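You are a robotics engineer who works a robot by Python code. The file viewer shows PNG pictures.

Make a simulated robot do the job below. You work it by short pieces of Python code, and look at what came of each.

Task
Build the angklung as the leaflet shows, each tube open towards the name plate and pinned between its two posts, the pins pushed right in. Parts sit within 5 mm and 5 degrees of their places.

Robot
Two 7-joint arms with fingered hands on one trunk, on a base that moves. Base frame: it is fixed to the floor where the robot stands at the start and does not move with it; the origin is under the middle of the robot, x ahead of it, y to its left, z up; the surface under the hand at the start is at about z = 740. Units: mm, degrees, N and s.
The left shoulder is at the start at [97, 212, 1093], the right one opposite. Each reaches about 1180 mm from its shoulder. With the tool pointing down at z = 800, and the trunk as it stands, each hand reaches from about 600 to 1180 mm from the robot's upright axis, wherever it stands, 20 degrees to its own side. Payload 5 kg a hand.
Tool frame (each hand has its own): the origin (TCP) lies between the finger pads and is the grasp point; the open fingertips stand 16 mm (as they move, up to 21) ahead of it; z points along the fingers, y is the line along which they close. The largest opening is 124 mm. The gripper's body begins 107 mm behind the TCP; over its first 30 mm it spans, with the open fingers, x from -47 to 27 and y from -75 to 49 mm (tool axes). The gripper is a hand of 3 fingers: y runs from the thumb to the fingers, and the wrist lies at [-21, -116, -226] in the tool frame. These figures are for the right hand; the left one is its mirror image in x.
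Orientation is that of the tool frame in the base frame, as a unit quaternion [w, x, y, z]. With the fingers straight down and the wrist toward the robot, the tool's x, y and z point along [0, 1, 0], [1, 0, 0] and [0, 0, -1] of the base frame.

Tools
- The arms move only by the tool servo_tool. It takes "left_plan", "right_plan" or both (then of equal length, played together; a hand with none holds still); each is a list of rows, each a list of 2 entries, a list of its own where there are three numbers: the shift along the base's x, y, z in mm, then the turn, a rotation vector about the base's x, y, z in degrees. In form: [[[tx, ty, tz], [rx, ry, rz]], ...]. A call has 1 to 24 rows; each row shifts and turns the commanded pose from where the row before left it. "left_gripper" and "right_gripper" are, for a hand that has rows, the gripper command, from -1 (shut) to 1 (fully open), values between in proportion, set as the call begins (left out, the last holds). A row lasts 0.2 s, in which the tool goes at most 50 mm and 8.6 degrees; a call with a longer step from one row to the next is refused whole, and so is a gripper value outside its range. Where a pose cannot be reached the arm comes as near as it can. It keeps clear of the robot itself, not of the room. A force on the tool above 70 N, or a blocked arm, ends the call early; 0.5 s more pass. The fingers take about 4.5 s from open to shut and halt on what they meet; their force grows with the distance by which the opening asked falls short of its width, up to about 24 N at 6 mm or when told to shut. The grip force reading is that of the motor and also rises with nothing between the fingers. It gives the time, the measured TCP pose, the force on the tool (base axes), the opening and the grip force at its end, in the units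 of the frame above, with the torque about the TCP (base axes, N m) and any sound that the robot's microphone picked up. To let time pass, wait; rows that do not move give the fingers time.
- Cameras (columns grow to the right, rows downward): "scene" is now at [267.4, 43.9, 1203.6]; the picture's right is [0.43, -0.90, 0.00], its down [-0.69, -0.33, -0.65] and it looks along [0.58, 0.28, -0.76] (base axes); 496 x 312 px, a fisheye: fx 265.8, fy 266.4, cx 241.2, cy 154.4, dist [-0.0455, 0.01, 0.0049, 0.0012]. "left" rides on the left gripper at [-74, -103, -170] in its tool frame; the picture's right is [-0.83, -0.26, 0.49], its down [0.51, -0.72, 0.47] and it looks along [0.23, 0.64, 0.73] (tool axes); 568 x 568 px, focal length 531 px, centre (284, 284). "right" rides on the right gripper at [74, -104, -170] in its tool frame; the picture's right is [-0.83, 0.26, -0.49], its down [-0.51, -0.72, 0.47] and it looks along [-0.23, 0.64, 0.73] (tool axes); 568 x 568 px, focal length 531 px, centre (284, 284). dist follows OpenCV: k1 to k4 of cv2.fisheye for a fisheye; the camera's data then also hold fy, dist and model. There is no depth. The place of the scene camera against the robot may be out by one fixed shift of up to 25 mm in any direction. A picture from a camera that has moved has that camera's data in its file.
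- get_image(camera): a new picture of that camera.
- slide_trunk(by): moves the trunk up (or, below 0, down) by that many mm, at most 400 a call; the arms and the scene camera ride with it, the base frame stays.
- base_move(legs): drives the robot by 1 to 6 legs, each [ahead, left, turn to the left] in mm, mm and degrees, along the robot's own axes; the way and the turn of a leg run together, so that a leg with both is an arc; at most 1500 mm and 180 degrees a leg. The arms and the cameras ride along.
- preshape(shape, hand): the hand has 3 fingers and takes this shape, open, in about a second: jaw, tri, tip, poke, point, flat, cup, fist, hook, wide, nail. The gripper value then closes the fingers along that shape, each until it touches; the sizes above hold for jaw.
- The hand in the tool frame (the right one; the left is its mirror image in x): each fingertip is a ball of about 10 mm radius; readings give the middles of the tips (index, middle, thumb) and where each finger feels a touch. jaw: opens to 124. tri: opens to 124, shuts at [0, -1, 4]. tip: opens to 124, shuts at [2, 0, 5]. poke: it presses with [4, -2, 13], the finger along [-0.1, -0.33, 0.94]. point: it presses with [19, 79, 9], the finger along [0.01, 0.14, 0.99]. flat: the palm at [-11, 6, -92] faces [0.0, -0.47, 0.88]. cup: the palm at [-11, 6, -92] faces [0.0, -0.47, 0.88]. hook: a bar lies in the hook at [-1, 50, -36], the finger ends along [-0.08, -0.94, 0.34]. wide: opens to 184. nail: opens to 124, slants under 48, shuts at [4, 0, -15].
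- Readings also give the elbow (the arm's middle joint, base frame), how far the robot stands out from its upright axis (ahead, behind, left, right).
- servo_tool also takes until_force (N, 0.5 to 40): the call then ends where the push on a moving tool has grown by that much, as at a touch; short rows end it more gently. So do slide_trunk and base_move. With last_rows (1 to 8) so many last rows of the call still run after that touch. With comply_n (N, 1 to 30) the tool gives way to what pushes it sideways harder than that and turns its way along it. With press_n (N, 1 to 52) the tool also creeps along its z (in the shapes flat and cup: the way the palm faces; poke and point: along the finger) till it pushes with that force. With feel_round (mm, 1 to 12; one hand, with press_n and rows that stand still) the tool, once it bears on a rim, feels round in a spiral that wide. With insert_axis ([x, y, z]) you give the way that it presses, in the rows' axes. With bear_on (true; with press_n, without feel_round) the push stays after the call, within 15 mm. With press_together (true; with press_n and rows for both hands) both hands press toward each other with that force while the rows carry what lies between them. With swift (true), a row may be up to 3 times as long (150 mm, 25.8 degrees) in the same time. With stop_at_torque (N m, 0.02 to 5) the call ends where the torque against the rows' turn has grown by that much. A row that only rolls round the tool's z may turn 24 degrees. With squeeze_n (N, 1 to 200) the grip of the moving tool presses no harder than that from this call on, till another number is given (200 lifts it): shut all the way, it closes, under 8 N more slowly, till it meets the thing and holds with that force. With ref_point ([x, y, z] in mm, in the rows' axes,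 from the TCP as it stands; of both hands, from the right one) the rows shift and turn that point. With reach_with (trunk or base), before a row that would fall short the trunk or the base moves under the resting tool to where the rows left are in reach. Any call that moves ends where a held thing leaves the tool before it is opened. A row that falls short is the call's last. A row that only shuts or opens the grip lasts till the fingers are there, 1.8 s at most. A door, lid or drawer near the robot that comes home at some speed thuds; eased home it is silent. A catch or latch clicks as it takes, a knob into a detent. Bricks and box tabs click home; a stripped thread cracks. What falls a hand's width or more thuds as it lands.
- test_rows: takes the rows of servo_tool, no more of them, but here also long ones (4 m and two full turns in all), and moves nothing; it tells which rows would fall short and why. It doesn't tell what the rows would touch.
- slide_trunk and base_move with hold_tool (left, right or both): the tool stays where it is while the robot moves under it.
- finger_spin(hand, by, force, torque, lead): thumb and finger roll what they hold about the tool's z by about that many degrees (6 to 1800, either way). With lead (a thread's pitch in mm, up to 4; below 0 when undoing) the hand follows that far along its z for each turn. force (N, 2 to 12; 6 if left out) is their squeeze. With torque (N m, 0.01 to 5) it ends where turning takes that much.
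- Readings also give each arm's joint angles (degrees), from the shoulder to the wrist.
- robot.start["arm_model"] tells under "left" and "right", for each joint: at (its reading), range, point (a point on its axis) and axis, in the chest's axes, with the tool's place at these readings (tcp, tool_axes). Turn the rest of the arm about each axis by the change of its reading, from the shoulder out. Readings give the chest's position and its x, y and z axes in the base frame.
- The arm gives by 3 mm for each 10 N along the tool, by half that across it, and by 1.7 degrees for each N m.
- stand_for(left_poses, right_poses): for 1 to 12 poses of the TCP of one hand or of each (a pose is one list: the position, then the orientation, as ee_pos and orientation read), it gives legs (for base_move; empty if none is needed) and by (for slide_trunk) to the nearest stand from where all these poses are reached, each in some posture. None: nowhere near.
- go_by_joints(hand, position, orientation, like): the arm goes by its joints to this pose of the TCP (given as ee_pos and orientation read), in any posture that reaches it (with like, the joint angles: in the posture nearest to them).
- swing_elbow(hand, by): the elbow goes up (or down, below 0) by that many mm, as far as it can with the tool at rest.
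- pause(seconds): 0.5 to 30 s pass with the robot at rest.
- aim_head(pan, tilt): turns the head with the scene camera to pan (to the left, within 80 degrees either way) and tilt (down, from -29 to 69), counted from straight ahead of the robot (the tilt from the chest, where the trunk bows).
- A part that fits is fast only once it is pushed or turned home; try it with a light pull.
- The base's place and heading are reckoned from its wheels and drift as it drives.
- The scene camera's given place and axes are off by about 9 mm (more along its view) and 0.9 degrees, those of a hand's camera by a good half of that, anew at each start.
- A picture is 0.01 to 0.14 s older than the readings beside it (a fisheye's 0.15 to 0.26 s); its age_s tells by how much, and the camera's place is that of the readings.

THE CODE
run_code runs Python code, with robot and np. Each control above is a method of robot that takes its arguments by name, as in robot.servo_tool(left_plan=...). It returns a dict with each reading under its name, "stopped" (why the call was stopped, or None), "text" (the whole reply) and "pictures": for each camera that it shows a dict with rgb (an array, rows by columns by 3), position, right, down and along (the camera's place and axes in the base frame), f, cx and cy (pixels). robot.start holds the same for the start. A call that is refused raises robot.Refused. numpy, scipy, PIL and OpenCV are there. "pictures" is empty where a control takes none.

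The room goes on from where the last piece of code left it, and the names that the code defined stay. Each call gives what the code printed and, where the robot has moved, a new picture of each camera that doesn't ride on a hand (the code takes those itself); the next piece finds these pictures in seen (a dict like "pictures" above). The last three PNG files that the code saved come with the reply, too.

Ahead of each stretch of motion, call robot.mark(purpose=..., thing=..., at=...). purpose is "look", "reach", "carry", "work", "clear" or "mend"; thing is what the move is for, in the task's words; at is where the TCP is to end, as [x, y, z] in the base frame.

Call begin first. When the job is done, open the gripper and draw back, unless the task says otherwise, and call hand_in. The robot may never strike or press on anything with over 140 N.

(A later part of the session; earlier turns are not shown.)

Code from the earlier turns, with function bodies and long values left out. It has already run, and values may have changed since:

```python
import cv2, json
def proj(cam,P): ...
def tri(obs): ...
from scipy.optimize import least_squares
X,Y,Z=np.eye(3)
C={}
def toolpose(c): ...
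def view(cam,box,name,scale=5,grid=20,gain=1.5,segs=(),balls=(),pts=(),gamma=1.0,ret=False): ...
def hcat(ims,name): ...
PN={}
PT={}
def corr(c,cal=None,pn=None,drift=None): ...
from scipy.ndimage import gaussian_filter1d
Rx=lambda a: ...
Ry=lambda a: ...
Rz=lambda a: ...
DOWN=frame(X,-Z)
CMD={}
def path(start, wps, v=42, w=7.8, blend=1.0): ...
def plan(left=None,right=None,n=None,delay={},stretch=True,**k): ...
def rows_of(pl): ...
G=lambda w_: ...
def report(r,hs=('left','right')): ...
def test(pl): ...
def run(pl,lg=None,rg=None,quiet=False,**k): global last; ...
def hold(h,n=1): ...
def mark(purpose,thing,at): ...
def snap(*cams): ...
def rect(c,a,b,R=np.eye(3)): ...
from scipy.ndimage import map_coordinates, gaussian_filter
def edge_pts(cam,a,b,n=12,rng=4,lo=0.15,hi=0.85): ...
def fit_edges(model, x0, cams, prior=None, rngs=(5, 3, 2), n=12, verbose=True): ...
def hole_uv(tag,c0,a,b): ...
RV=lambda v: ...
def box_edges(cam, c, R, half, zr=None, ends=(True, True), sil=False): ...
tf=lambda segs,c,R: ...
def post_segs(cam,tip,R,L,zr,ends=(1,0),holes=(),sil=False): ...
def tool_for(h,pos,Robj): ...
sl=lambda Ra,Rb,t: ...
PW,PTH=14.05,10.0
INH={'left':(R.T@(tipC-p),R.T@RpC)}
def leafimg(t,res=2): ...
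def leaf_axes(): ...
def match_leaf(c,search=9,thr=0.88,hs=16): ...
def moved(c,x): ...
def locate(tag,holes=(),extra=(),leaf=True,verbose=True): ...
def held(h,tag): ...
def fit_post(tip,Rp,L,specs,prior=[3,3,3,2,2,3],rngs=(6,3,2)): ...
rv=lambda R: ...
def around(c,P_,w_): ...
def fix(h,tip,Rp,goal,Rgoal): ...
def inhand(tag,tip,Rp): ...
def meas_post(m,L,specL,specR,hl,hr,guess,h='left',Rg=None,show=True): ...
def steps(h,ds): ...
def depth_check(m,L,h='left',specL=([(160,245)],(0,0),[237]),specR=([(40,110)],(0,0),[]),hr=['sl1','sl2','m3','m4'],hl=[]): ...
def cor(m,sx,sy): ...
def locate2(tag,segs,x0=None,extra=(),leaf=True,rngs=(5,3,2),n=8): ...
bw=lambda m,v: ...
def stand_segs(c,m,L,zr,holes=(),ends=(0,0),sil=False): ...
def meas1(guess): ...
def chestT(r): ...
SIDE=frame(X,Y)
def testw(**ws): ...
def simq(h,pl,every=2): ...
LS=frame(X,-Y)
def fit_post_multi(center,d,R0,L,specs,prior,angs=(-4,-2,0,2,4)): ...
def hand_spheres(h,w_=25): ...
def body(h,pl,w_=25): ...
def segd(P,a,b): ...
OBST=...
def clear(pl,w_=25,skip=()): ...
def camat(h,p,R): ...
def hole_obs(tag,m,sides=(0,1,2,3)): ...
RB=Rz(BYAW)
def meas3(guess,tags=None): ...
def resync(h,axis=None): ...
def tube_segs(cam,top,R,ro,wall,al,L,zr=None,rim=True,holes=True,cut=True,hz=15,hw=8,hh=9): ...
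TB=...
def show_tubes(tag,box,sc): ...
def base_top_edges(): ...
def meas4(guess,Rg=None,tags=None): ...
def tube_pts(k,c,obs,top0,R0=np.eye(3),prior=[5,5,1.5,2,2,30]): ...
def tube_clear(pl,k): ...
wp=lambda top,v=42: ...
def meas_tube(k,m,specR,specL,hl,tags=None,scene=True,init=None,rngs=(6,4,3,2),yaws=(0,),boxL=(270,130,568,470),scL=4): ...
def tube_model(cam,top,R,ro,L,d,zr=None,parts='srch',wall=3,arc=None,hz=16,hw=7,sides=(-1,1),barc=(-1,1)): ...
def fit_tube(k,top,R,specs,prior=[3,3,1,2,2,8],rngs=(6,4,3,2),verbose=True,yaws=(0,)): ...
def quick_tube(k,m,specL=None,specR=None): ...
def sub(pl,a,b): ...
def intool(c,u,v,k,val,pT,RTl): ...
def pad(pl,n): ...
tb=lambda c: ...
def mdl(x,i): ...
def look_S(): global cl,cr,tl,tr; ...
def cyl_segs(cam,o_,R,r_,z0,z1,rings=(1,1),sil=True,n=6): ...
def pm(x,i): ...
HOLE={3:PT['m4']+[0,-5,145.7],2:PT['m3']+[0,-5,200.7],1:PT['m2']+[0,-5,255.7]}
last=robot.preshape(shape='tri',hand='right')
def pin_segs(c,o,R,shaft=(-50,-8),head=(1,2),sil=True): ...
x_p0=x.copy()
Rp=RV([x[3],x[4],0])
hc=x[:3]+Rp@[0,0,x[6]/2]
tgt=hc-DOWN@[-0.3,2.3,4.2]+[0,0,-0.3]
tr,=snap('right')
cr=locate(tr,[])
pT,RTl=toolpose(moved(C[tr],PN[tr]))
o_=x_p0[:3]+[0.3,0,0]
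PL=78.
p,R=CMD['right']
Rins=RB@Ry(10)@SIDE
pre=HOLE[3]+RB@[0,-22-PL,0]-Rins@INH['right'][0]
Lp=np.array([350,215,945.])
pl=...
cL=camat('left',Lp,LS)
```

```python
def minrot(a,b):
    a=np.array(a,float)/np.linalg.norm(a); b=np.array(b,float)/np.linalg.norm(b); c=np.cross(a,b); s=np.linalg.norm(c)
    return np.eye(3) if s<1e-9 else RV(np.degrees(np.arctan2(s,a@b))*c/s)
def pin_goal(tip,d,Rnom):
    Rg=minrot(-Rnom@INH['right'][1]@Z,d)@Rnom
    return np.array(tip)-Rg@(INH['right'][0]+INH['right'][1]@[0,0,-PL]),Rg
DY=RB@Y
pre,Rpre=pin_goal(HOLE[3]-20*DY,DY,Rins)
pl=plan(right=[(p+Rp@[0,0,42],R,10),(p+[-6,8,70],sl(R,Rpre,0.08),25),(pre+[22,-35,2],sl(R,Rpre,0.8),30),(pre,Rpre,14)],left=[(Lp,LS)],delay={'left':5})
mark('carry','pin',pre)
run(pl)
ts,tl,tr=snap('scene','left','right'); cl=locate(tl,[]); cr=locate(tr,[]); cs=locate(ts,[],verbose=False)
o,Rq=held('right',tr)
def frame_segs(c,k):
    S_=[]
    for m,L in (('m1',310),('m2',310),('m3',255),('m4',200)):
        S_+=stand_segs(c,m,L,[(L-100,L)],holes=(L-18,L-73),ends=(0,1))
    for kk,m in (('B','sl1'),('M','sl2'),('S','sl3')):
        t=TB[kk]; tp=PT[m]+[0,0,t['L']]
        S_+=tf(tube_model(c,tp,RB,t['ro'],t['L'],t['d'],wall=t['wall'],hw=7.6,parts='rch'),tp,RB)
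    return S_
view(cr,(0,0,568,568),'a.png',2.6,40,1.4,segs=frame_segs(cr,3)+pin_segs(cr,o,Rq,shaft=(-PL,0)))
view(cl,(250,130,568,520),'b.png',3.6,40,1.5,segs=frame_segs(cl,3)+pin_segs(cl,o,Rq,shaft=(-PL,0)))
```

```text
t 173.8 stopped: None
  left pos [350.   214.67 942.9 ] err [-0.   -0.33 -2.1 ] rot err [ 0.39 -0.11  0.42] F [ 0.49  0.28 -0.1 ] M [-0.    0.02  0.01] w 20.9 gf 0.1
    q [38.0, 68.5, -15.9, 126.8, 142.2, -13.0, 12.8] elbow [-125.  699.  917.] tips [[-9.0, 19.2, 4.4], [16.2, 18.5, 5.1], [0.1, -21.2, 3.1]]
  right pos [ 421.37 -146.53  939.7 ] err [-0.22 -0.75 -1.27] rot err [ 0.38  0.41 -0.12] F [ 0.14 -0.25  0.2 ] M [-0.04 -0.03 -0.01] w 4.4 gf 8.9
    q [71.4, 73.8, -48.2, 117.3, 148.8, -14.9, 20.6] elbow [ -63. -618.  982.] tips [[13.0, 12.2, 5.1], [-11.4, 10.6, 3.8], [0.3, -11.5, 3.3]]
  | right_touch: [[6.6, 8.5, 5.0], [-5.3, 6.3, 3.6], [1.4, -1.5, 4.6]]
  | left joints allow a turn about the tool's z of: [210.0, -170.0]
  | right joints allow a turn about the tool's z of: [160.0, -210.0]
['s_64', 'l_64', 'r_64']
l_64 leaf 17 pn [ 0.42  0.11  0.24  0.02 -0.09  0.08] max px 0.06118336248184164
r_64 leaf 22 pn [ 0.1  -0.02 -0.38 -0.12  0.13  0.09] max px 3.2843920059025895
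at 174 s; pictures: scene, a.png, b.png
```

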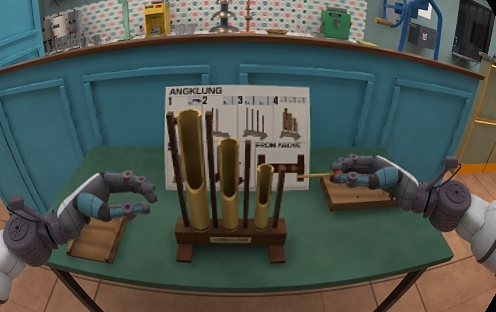

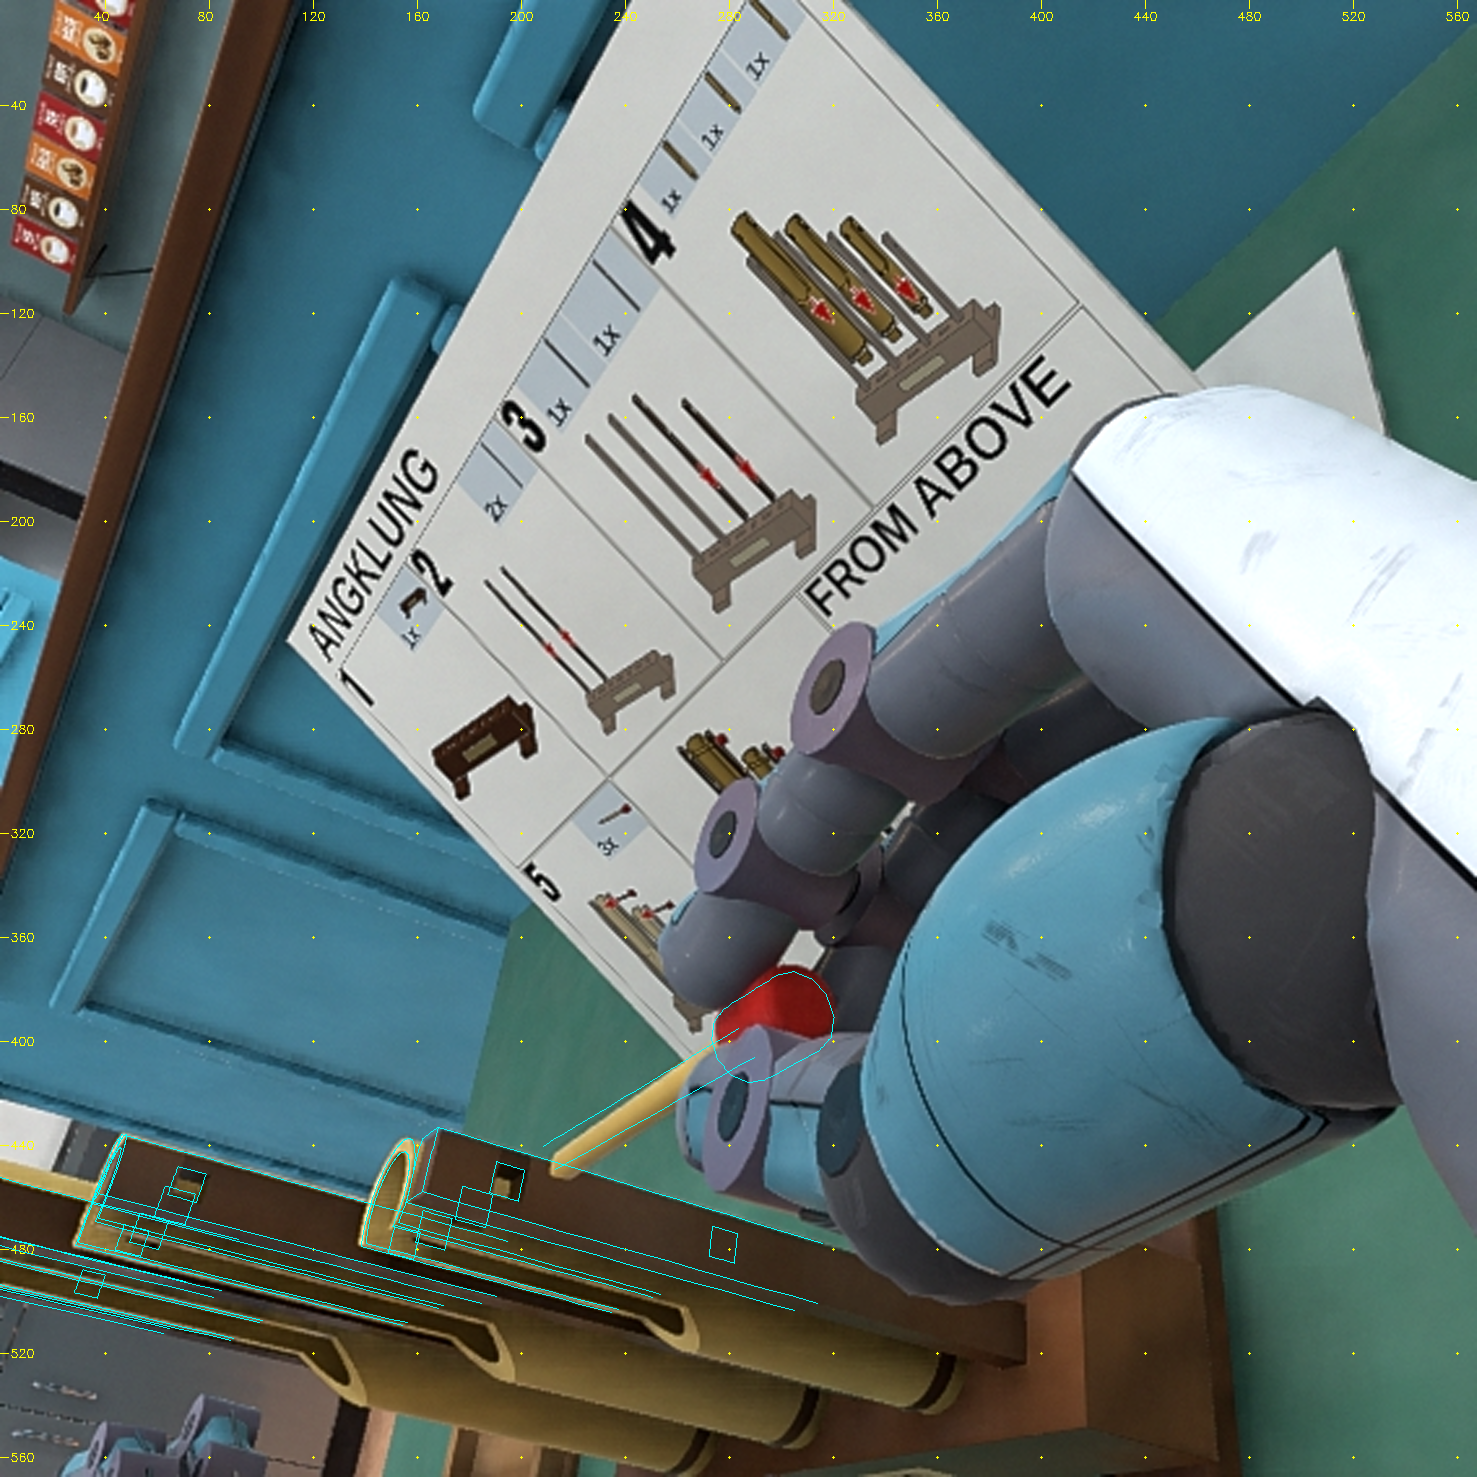

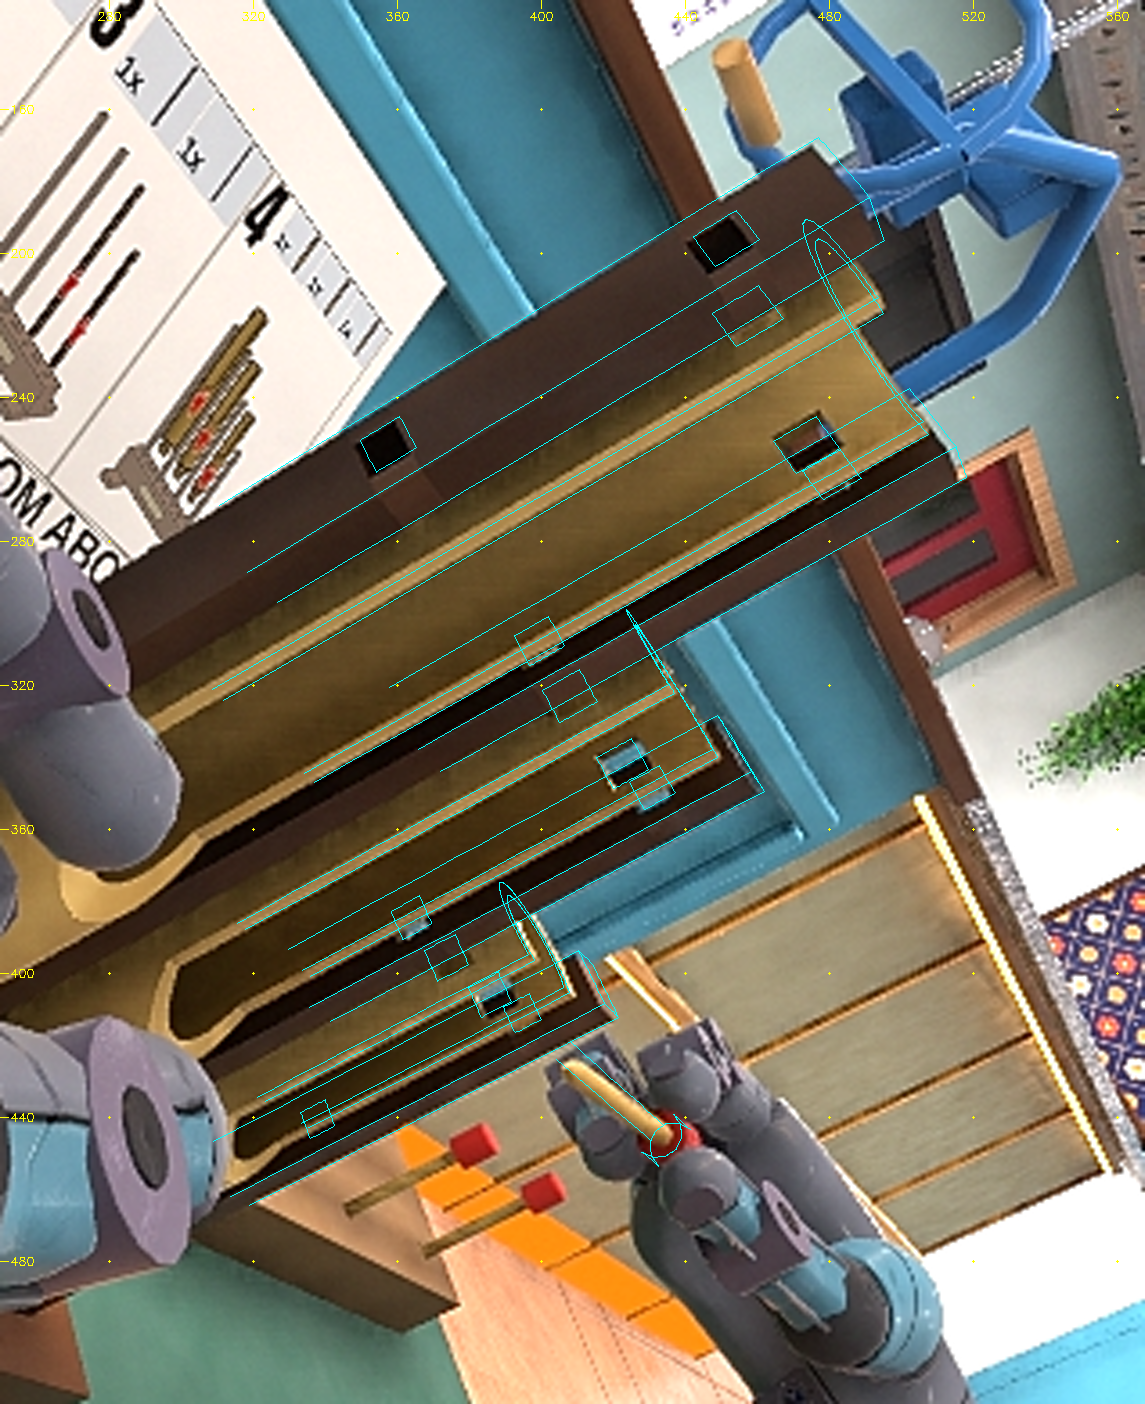

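```python
view(cr,(130,400,290,500),'a.png',10,10,1.6)
view(cl,(365,370,455,465),'b.png',14,10,1.7)
view(cs,(250,155,350,195),'c.png',14,10,1.5)
```

```text
at 174 s; pictures: a.png, b.png, c.png
```

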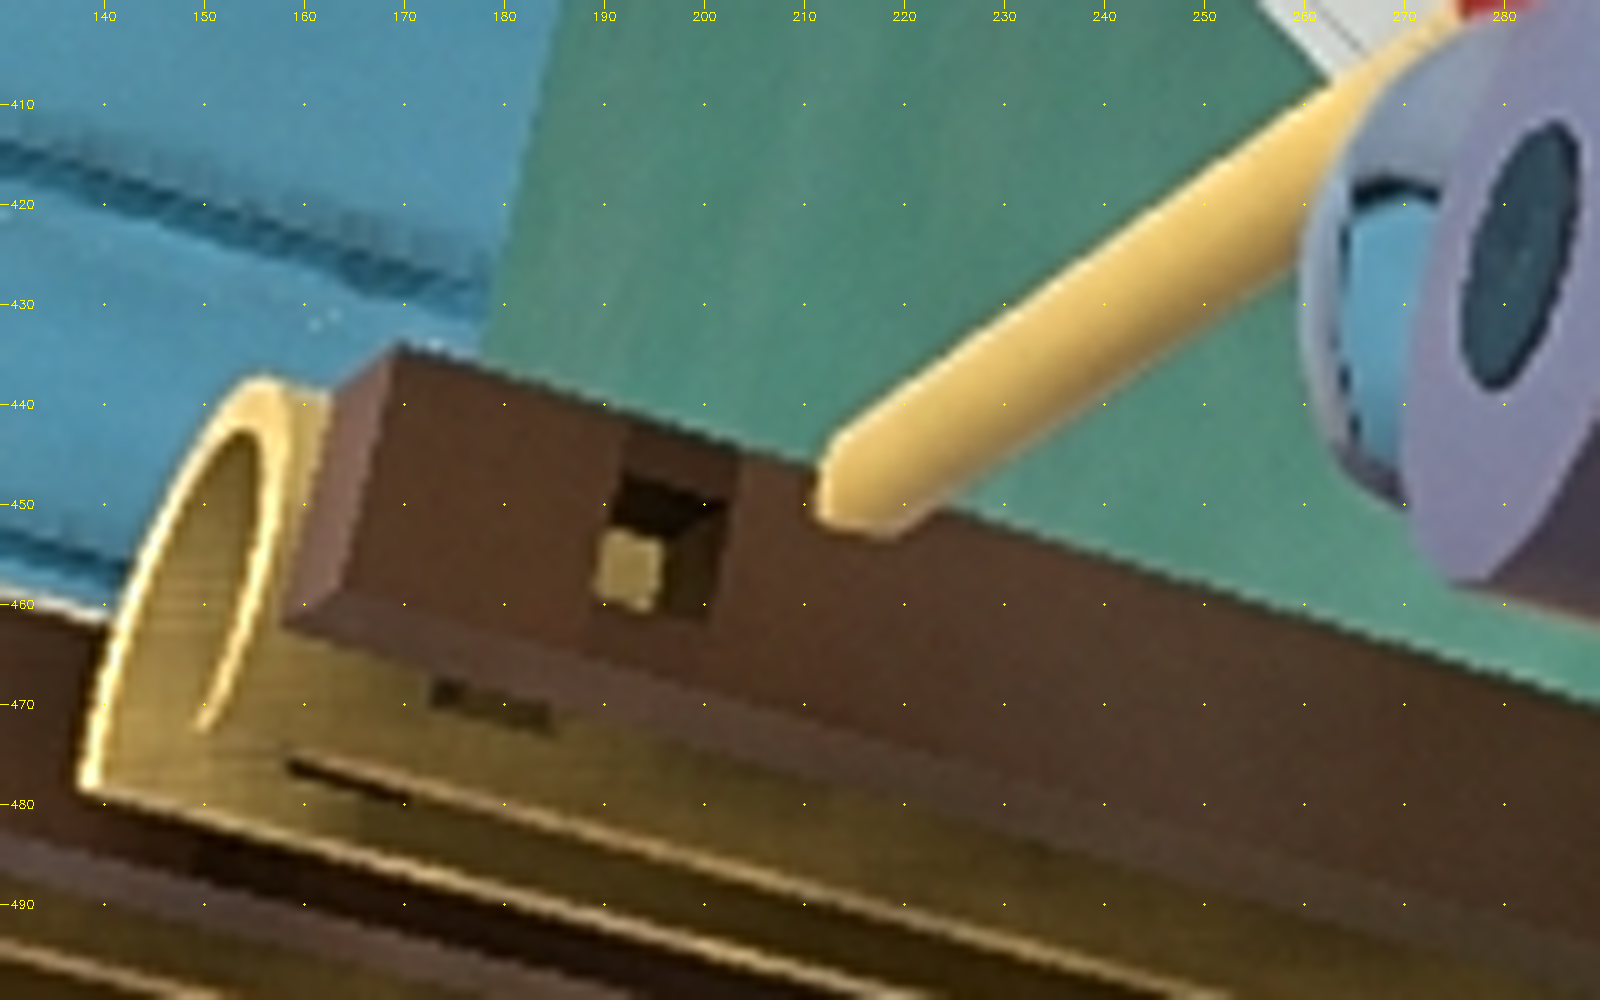

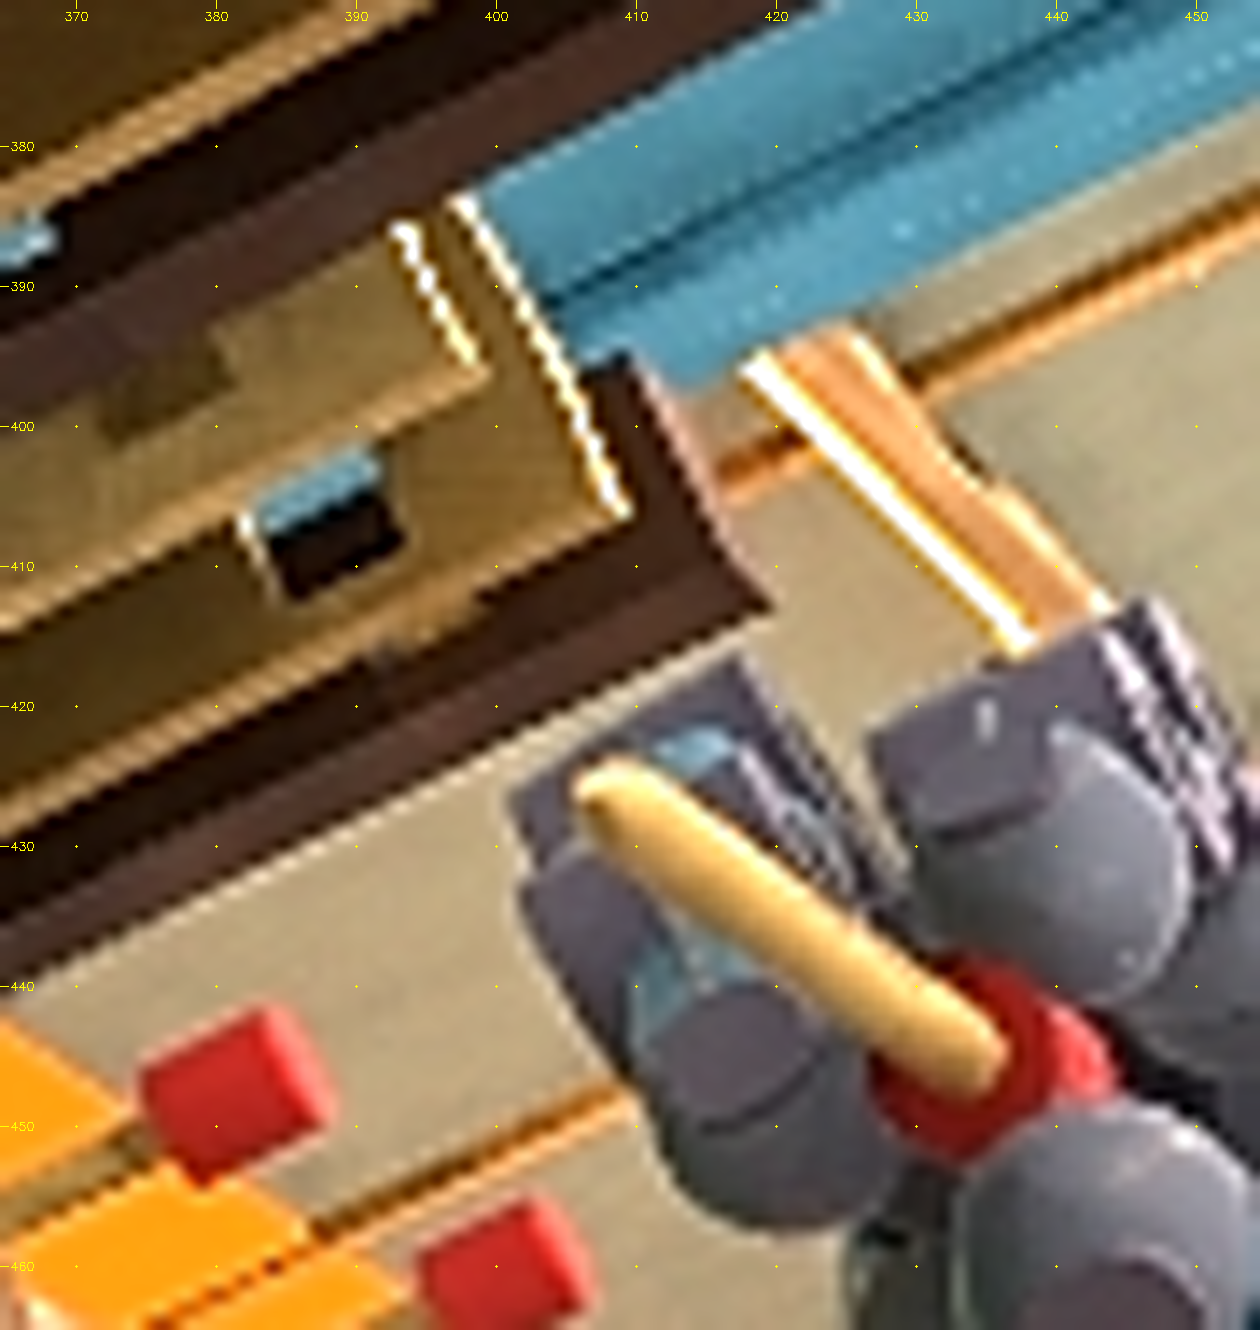

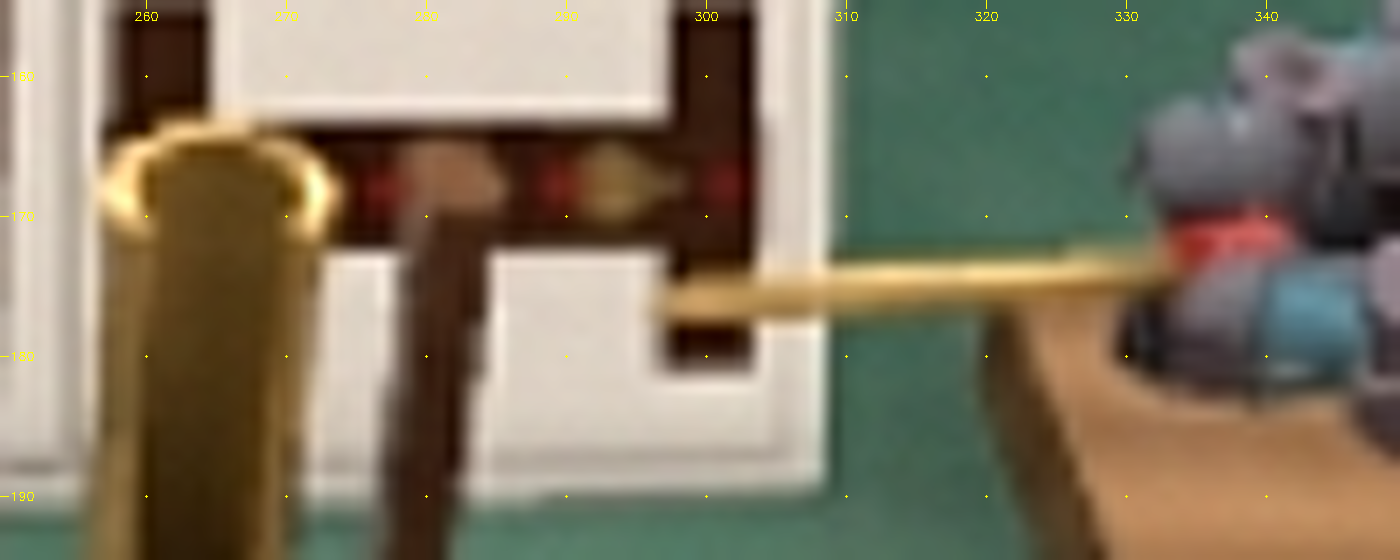

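```python
from matplotlib.path import Path as MP
```

```text
Traceback (most recent call last):
  File "code124", line 1, in <module>
    from matplotlib.path import Path as MP
ModuleNotFoundError: No module named 'matplotlib'
at 174 s; pictures: none, as the robot has not moved
```

```python
POSTS={'m1':310,'m2':310,'m3':255,'m4':200}; TUBES={'B':'sl1','M':'sl2','S':'sl3'}
SH=dict(ph=7.0,phz=18.0,th=7.8,thz=16.0,rs=2.8,rh=6.5,pl=75.,dB=8.2,dM=7.4,dS=7.4,wall=3.2)
HM={'right':np.array([(250,340),(256,455),(305,485),(340,505),(420,510),(568,440),(568,130),(400,135),(290,235)],np.float32),
    'left':np.array([(0,120),(165,120),(260,220),(305,340),(318,455),(240,510),(150,530),(0,440)],np.float32)}
def part_pose(n,x):
    if n in POSTS:
        R=RV([x[0],x[1],x[2]])@RB; return PT[n]+[0,0,-18+x[3]]+R@[0,0,POSTS[n]-18.3],R
    if n in TUBES:
        R=RV([x[0],x[1],x[2]])@RB; return PT[TUBES[n]]+[x[4],x[5],x[3]]+R@[0,0,TB[n]['L']],R
    o,R=PINS[n]; return o+x[:3],R@RV([x[3],x[4],0])
def part_segs(n,c,o,R,s):
    if n in POSTS:
        L=POSTS[n]; S_=[(a,b,8) for a,b in post_segs(c,o-R@[0,0,L],R,L,[(L-50,L),(L-110,L-50)],ends=(0,1))-[0,0,L]]
        sy=np.sign((R.T@(c['position']-o))[1])
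        for hz in ((0,) if n=='m4' else (0,55)): S_+=[(np.array(a),np.array(b),5) for a,b in rect([0,sy*PTH/2,-s['phz']-hz],s['ph'],s['ph'],Rx(90))]
        return S_
    if n in TUBES:
        t=TB[n]; f=lambda pa:tube_model(c,o,R,t['ro'],t['L'],s['d'+n],wall=s['wall'],hw=s['th'],hz=s['thz'],parts=pa)
        return [(a,b,1) for a,b in f('r')]+[(a,b,10) for a,b in f('c')]+[(a,b,5) for a,b in f('h')]
    return [(np.array(a),np.array(b),24) for a,b in cyl_segs(c,o,R,s['rs'],-69,-1,rings=(0,0))]+[(np.array(a),np.array(b),6) for a,b in cyl_segs(c,o,R,s['rh'],1,15,rings=(0,0))]+[(np.array(a),np.array(b),1) for a,b in cyl_segs(c,o,R,s['rh']-0.2,0.2,15.8,rings=(1,2) if (R.T@(c['position']-o))[2]>0 else (2,1),sil=False,n=14)]
def samples(n,c,o,R,s):
    P_=[];T_=[]
    for a,b,k in part_segs(n,c,o,R,s):
        for t in (np.linspace(0.2,0.8,k) if 1<k<7 else (np.arange(k)+0.5)/k): P_.append(a+t*(b-a)); T_.append((b-a)/np.linalg.norm(b-a))
    return np.array(P_),np.array(T_)
def inside(n,o,R,Q,m):
    q=(Q-o)@R
    if n in POSTS: return (abs(q[...,0])<7+m)&(abs(q[...,1])<5+m)&(q[...,2]<m)
    r_=np.hypot(q[...,0],q[...,1])
    if n in TUBES:
        t=TB[n]; return (r_<t['ro']+m)&(r_>t['ro']-SH['wall']-m)&(q[...,2]<m)&((q[...,0]>-SH['d'+n]-m)|(q[...,2]<-0.5*t['L']))
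    return ((r_<SH['rs']+m)&(q[...,2]>-SH['pl']-m)&(q[...,2]<1))|((r_<SH['rh']+m)&(q[...,2]>-m)&(q[...,2]<16+m))
def find_edges(c,U,Nn,rng):
    img=np.asarray(c['rgb']).astype(float); s=np.arange(-rng-1.5,rng+1.51,0.25); D=np.c_[Nn[:,1],-Nn[:,0]]; pr=0
    for tt in(-0.8,0,0.8):
        q=U[:,None]+s[None,:,None]*Nn[:,None]+tt*D[:,None]
        pr=pr+np.stack([map_coordinates(img[...,k],[q[...,1],q[...,0]],order=1,mode='nearest') for k in range(3)],-1)/3
    g=np.linalg.norm(gaussian_filter1d(pr,2.2,axis=1,order=1),axis=2)
    pk=np.zeros_like(g); pk[:,1:-1]=g[:,1:-1]*((g[:,1:-1]>=g[:,:-2])&(g[:,1:-1]>g[:,2:])); pk[:,:6]=0; pk[:,-6:]=0
    i=np.clip((pk*np.exp(-0.5*(s/rng)**2)).argmax(1),1,len(s)-2); a=np.arange(len(U)); g0,g1,g2=g[a,i-1],g[a,i],g[a,i+1]
    off=s[i]+0.25*np.clip(0.5*(g0-g2)/np.minimum(g0-2*g1+g2,-1e-9),-1,1)
    return U+off[:,None]*Nn,pk[a,i]>0.7
ST={n:np.zeros(4) for n in POSTS}; ST.update({n:np.zeros(6) for n in TUBES}); PINS={}
PRI={**{n:[0.4,0.4,1.5,0.4] for n in POSTS},**{n:[0.3,0.3,3,0.6,0.6,0.8] for n in TUBES}}
def fit_all(tags,free=(),pts=(),rngs=(3,2,1.5),pinpri=[1.5,1.5,1.5,2,2],parts=None,cpri=[1.2,1.2,1.2,.25,.25,.25]):
    names=list(POSTS)+list(TUBES)+list(PINS); use=parts or names
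    for n in PINS: ST[n]=np.zeros(5); PRI[n]=pinpri
    c0=[];xc=[]
    for t in tags:
        xc.append(PN.pop(t,np.zeros(6))); c0.append(corr(t))
    sl_={};k=6*len(tags)
    for n in use: sl_[n]=slice(k,k+len(ST[n])); k+=len(ST[n])
    x=np.concatenate(xc+[ST[n] for n in use]+[np.zeros(len(free))]); pri=np.concatenate([cpri]*len(tags)+[PRI[n] for n in use]+[[3. if f=='pl' else 0.6 for f in free]])
    LF=[]
    for i in range(len(tags)):
        m=match_leaf(moved(c0[i],xc[i]),thr=0.93); LF.append((np.array([PT[n] for n in m]).reshape(-1,3),np.array(list(m.values())).reshape(-1,2)))
    for rg in rngs:
        cams=[moved(c,x[6*i:6*i+6]) for i,c in enumerate(c0)]; PO={n:part_pose(n,x[sl_[n]] if n in use else ST[n]) for n in names}; E=[]
        for i,c in enumerate(cams):
            for n in use:
                o,R=PO[n]; P_,T_=samples(n,c,o,R,SH)
                Bs=np.array([(samples(n,c,o,R,{**SH,f:SH[f]+0.1})[0]-P_)/0.1 for f in free]).reshape(len(free),len(P_),3)
                W=o+(P_+np.tensordot(x[k:],Bs,1))@R.T; d=c['position']-W; d/=np.linalg.norm(d,axis=1)[:,None]
                Q=W[:,None]+np.r_[np.arange(0,50,0.6),np.arange(50,220,1.5)][None,:,None]*d[:,None]; ok=np.ones(len(W),bool)
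                for m in names: ok&=~inside(m,*PO[m],Q,-0.35 if m==n else 0.7).any(1)
                U=proj(c,W); Tt=proj(c,W+0.3*T_@R.T)-U; Tt/=np.linalg.norm(Tt,axis=1)[:,None]; Nn=np.c_[-Tt[:,1],Tt[:,0]]
                hh,ww=np.asarray(c['rgb']).shape[:2]; ok&=(U[:,0]>5)&(U[:,0]<ww-6)&(U[:,1]>5)&(U[:,1]<hh-6)
                if c['name'] in HM and not (n==HELD and c['name']=='right'): ok&=np.array([cv2.pointPolygonTest(HM[c['name']],(float(u[0]),float(u[1])),False)<0 for u in U])
                if n==HELD and c['name']=='right': ok&=~((U[:,0]>256)&(U[:,1]>392+np.clip(285-U[:,0],0,30)*0.65))
                e,g=find_edges(c,U,Nn,rg); ok&=g
                if ok.any(): E.append((i,n,P_[ok],Bs[:,ok],e[ok],Nn[ok]))
        def res(x):
            cams=[moved(c,x[6*i:6*i+6]) for i,c in enumerate(c0)]; PO={n:part_pose(n,x[sl_[n]]) for n in use}; out=[]
            for i,n,P_,Bs,e,Nn in E: out.append(((proj(cams[i],PO[n][0]+(P_+np.tensordot(x[k:],Bs,1))@PO[n][1].T).reshape(-1,2)-e)*Nn).sum(1)/0.45)
            for i,(ps,us) in enumerate(LF):
                if len(ps): out.append(((proj(cams[i],ps)-us)/0.4).ravel())
            plx=SH['pl']+(x[k+list(free).index('pl')] if 'pl' in free else 0)
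            for i,n,zf,u,sg in pts: out.append((proj(cams[i],PO[n][0]+PO[n][1]@[0,0,-zf*plx])-u)/sg)
            return np.concatenate(out+[x/pri])
        s=least_squares(res,x,loss='soft_l1',f_scale=1.0,max_nfev=12); x=s.x
    for i,t in enumerate(tags): PN[t]=x[6*i:6*i+6].copy()
    for n in use: ST[n]=x[sl_[n]].copy()
    for n in PINS:
        PINS[n]=part_pose(n,ST[n]); ST[n]=np.zeros(5)
    for j,f in enumerate(free): SH[f]+=x[k+j]
    print('med',np.median(abs(s.fun)).round(2),{t:PN[t] for t in tags})
    if free: print({f:round(SH[f],2) for f in free})
def vis_segs(c,names=None):
    alln=list(POSTS)+list(TUBES)+list(PINS); PO={n:part_pose(n,ST[n]) for n in alln}; out=[]
    for n in names or alln:
        o,R=PO[n]
        for a,b,k in part_segs(n,c,o,R,SH):
            m=max(1,int(np.linalg.norm(b-a)/2)); L=o+np.linspace(a,b,m+1)@R.T; W=(L[1:]+L[:-1])/2; d=c['position']-W; d/=np.linalg.norm(d,axis=1)[:,None]
            Q=W[:,None]+np.arange(0,200,1.)[None,:,None]*d[:,None]; ok=np.ones(m,bool)
            for mm in alln: ok&=~inside(mm,*PO[mm],Q,-0.35).any(1)
            out+=[(L[i],L[i+1]) for i in range(m) if ok[i]]
    return out
CH={3:('m4','S','m3'),2:('m3','M','m2'),1:('m2','B','m1')}
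def holes_of(k):
    a,t,b=CH[k]; H=[]
    o,R=part_pose(a,ST[a]); H.append(o+R@[0,-5,-SH['phz']])
    o,R=part_pose(t,ST[t]); r_=TB[t]['ro']-1.8; H+=[o+R@[0,-r_,-SH['thz']],o+R@[0,r_,-SH['thz']]]
    o,R=part_pose(b,ST[b]); H.append(o+R@[0,-5,-SH['phz']-(0 if k==1 else 55)])
    return np.array(H)
def pin_report(k):
    H=holes_of(k); o,R=PINS['pin%d'%k]; d=-R@Z; tip=o+d*SH['pl']
    print('tip',tip,'dir deg (X,Z)',np.degrees(d[[0,2]]),'tip depth',(tip-H[0])@DY,'head gap',(H[0]-o)@DY)
    for h in H: print('  hole',h,'pin axis - hole',(o+d*((h-o)@DY)/(d@DY)-h)[[0,2]])
    return tip,d,H
HELD='pin3'
tp,_=tri([(cl,406.4,425.6),(cr,211.6,451.4),(cs,296.8,176.3)]); print(tp,_,np.linalg.norm(tp-o))
PINS['pin3']=(o,minrot(-Rq@Z,tp-o)@Rq)
import time; t0=time.time()
fit_all([tr,tl],free=list(SH),pts=[(0,'pin3',1,(211.6,451.4),0.4),(1,'pin3',1,(406.4,425.6),0.4),(1,'pin3',0,(433.3,444.8),0.4)])
print(time.time()-t0,ST); tip,d,H=pin_report(3)
cr,cl=corr(tr),corr(tl)
view(cr,(20,360,340,540),'a.png',5,0,1.6,segs=vis_segs(cr),pts=[tip])
view(cl,(340,290,460,465),'b.png',8,0,1.7,segs=vis_segs(cl),pts=[tip])
```

```text
[421.3  -60.06 939.11] [array([1.7, 0.9]), array([ 2.2, -1.4]), array([-0.7, -0.1])] 74.78681407147387
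med 0.42 {'r_64': array([-0.01,  0.28, -0.26, -0.16,  0.11,  0.08]), 'l_64': array([ 1.08,  0.82,  2.26,  0.09,  0.11, -0.01])}
{'ph': np.float64(7.05), 'phz': np.float64(18.1), 'th': np.float64(8.23), 'thz': np.float64(15.92), 'rs': np.float64(3.06), 'rh': np.float64(6.9), 'pl': np.float64(80.02), 'dB': np.float64(8.02), 'dM': np.float64(7.56), 'dS': np.float64(7.9), 'wall': np.float64(3.61)}
1.9315814971923828 {'m1': array([0.18, 0.21, 0.5 , 0.05]), 'm2': array([-0.16,  0.01,  0.34, -0.31]), 'm3': array([-0.15, -0.01,  0.48, -0.24]), 'm4': array([-0.02, -0.04,  0.28, -0.8 ]), 'B': array([-0.25, -0.08, -0.51,  1.28,  0.18,  0.69]), 'M': array([-0.5 , -0.02, -1.18,  1.39, -0.2 , -0.32]), 'S': array([ 0.43,  0.04, -3.4 ,  1.13, -0.42, -0.17]), 'pin3': array([0., 0., 0., 0., 0.])}
tip [421.34 -57.3  939.3 ] dir deg (X,Z) [-2.29 -1.09] tip depth -21.434185651579224 head gap 101.39289266805584
  hole [424.29 -35.85 939.64] pin axis - hole [-3.81 -0.75]
  hole [423.11 -12.51 939.96] pin axis - hole [-3.56 -1.51]
  hole [424.55  14.15 940.16] pin axis - hole [-6.06 -2.22]
  hole [424.02  30.46 940.22] pin axis - hole [-6.18 -2.59]
at 174 s; pictures: a.png, b.png
```

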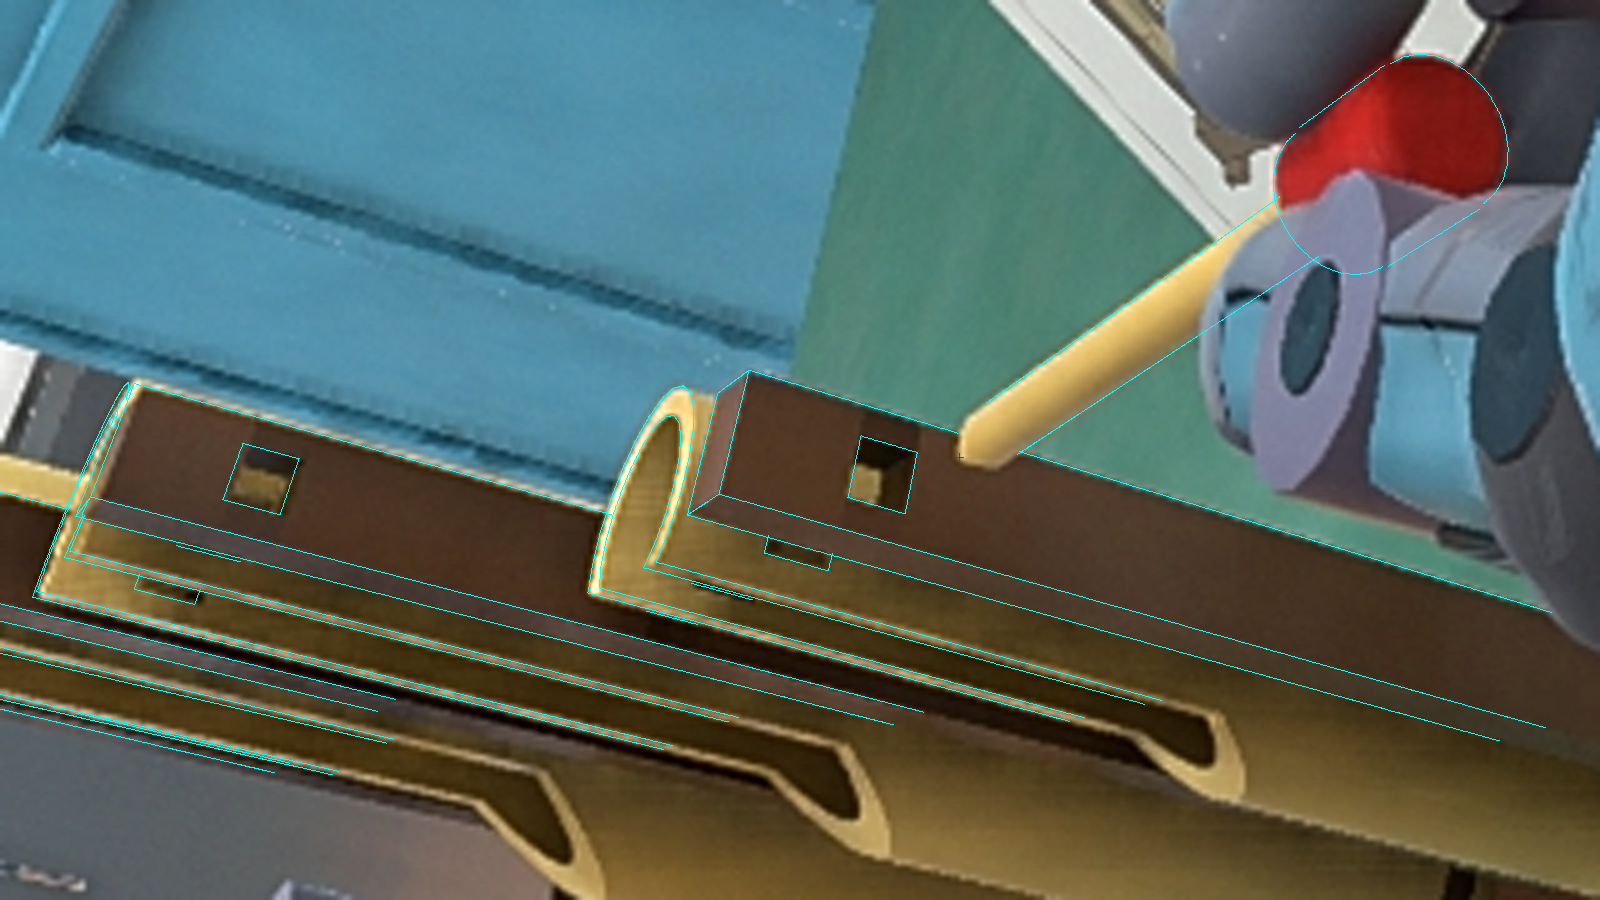

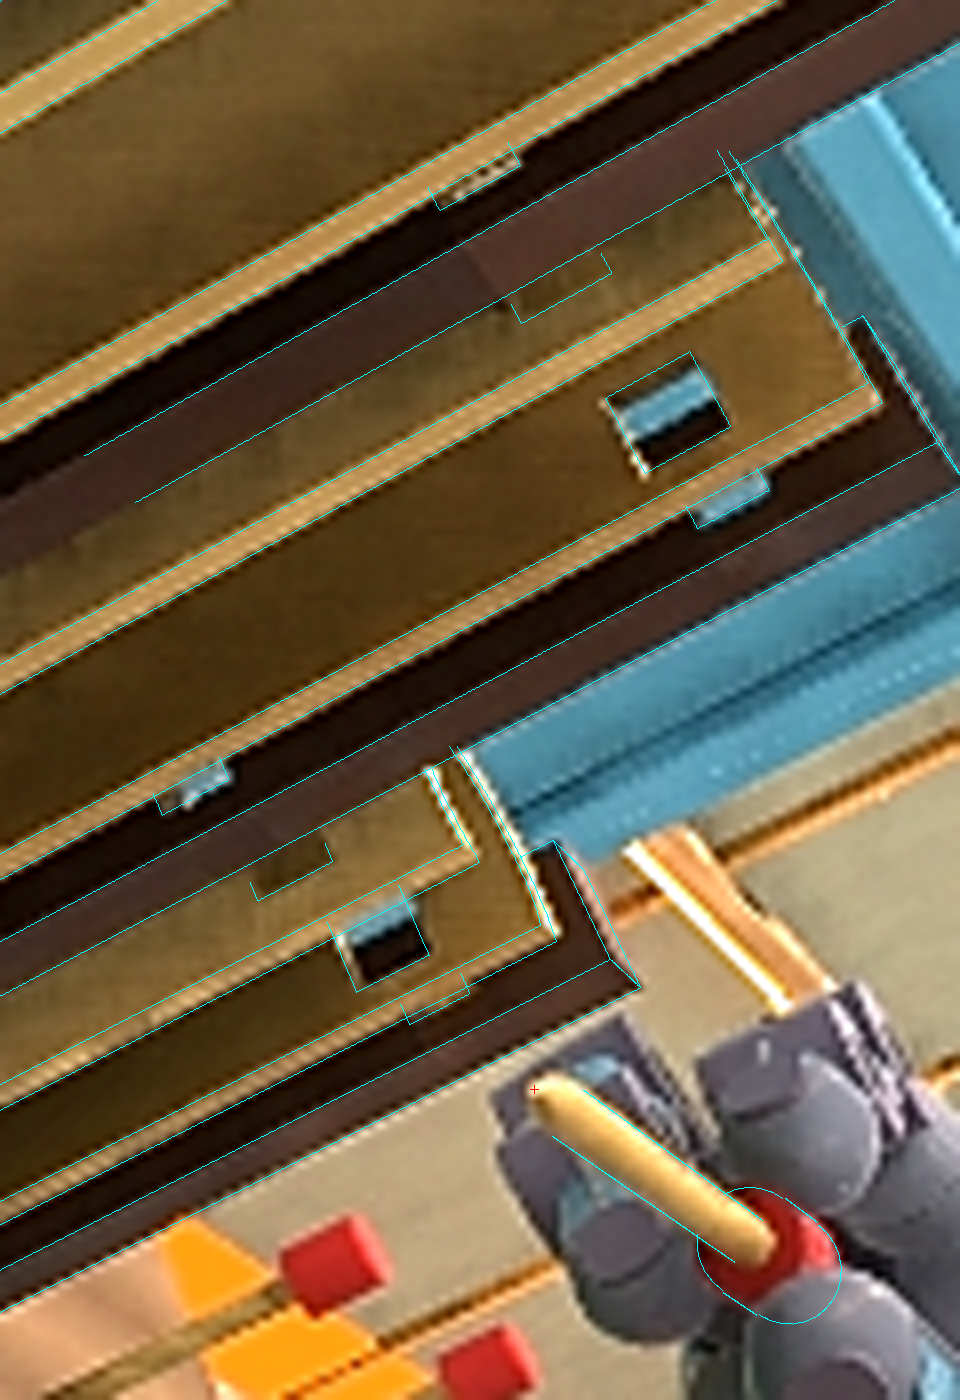

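```python
hcat([view(cl,(398,415,452,460),'',15,0,1.5,segs=vis_segs(cl,['pin3']),pts=[tip],ret=True),view(cl,(398,415,452,460),'',15,0,1.5,ret=True)],'b.png')
view(cr,(200,360,330,462),'a.png',11,0,1.3,segs=vis_segs(cr,['pin3']),pts=[tip])
view(cs,(250,155,350,195),'c.png',14,0,1.5,segs=vis_segs(cs,['pin3','m4','S']),pts=[tip])
print(inhand(tr,*PINS['pin3']))
```

```text
(array([1.34, 2.5 , 9.16]), array([[ 0.  ,  1.  ,  0.  ],
       [ 1.  , -0.  ,  0.04],
       [ 0.04,  0.  , -1.  ]]))
at 174 s; pictures: b.png, a.png, c.png
```

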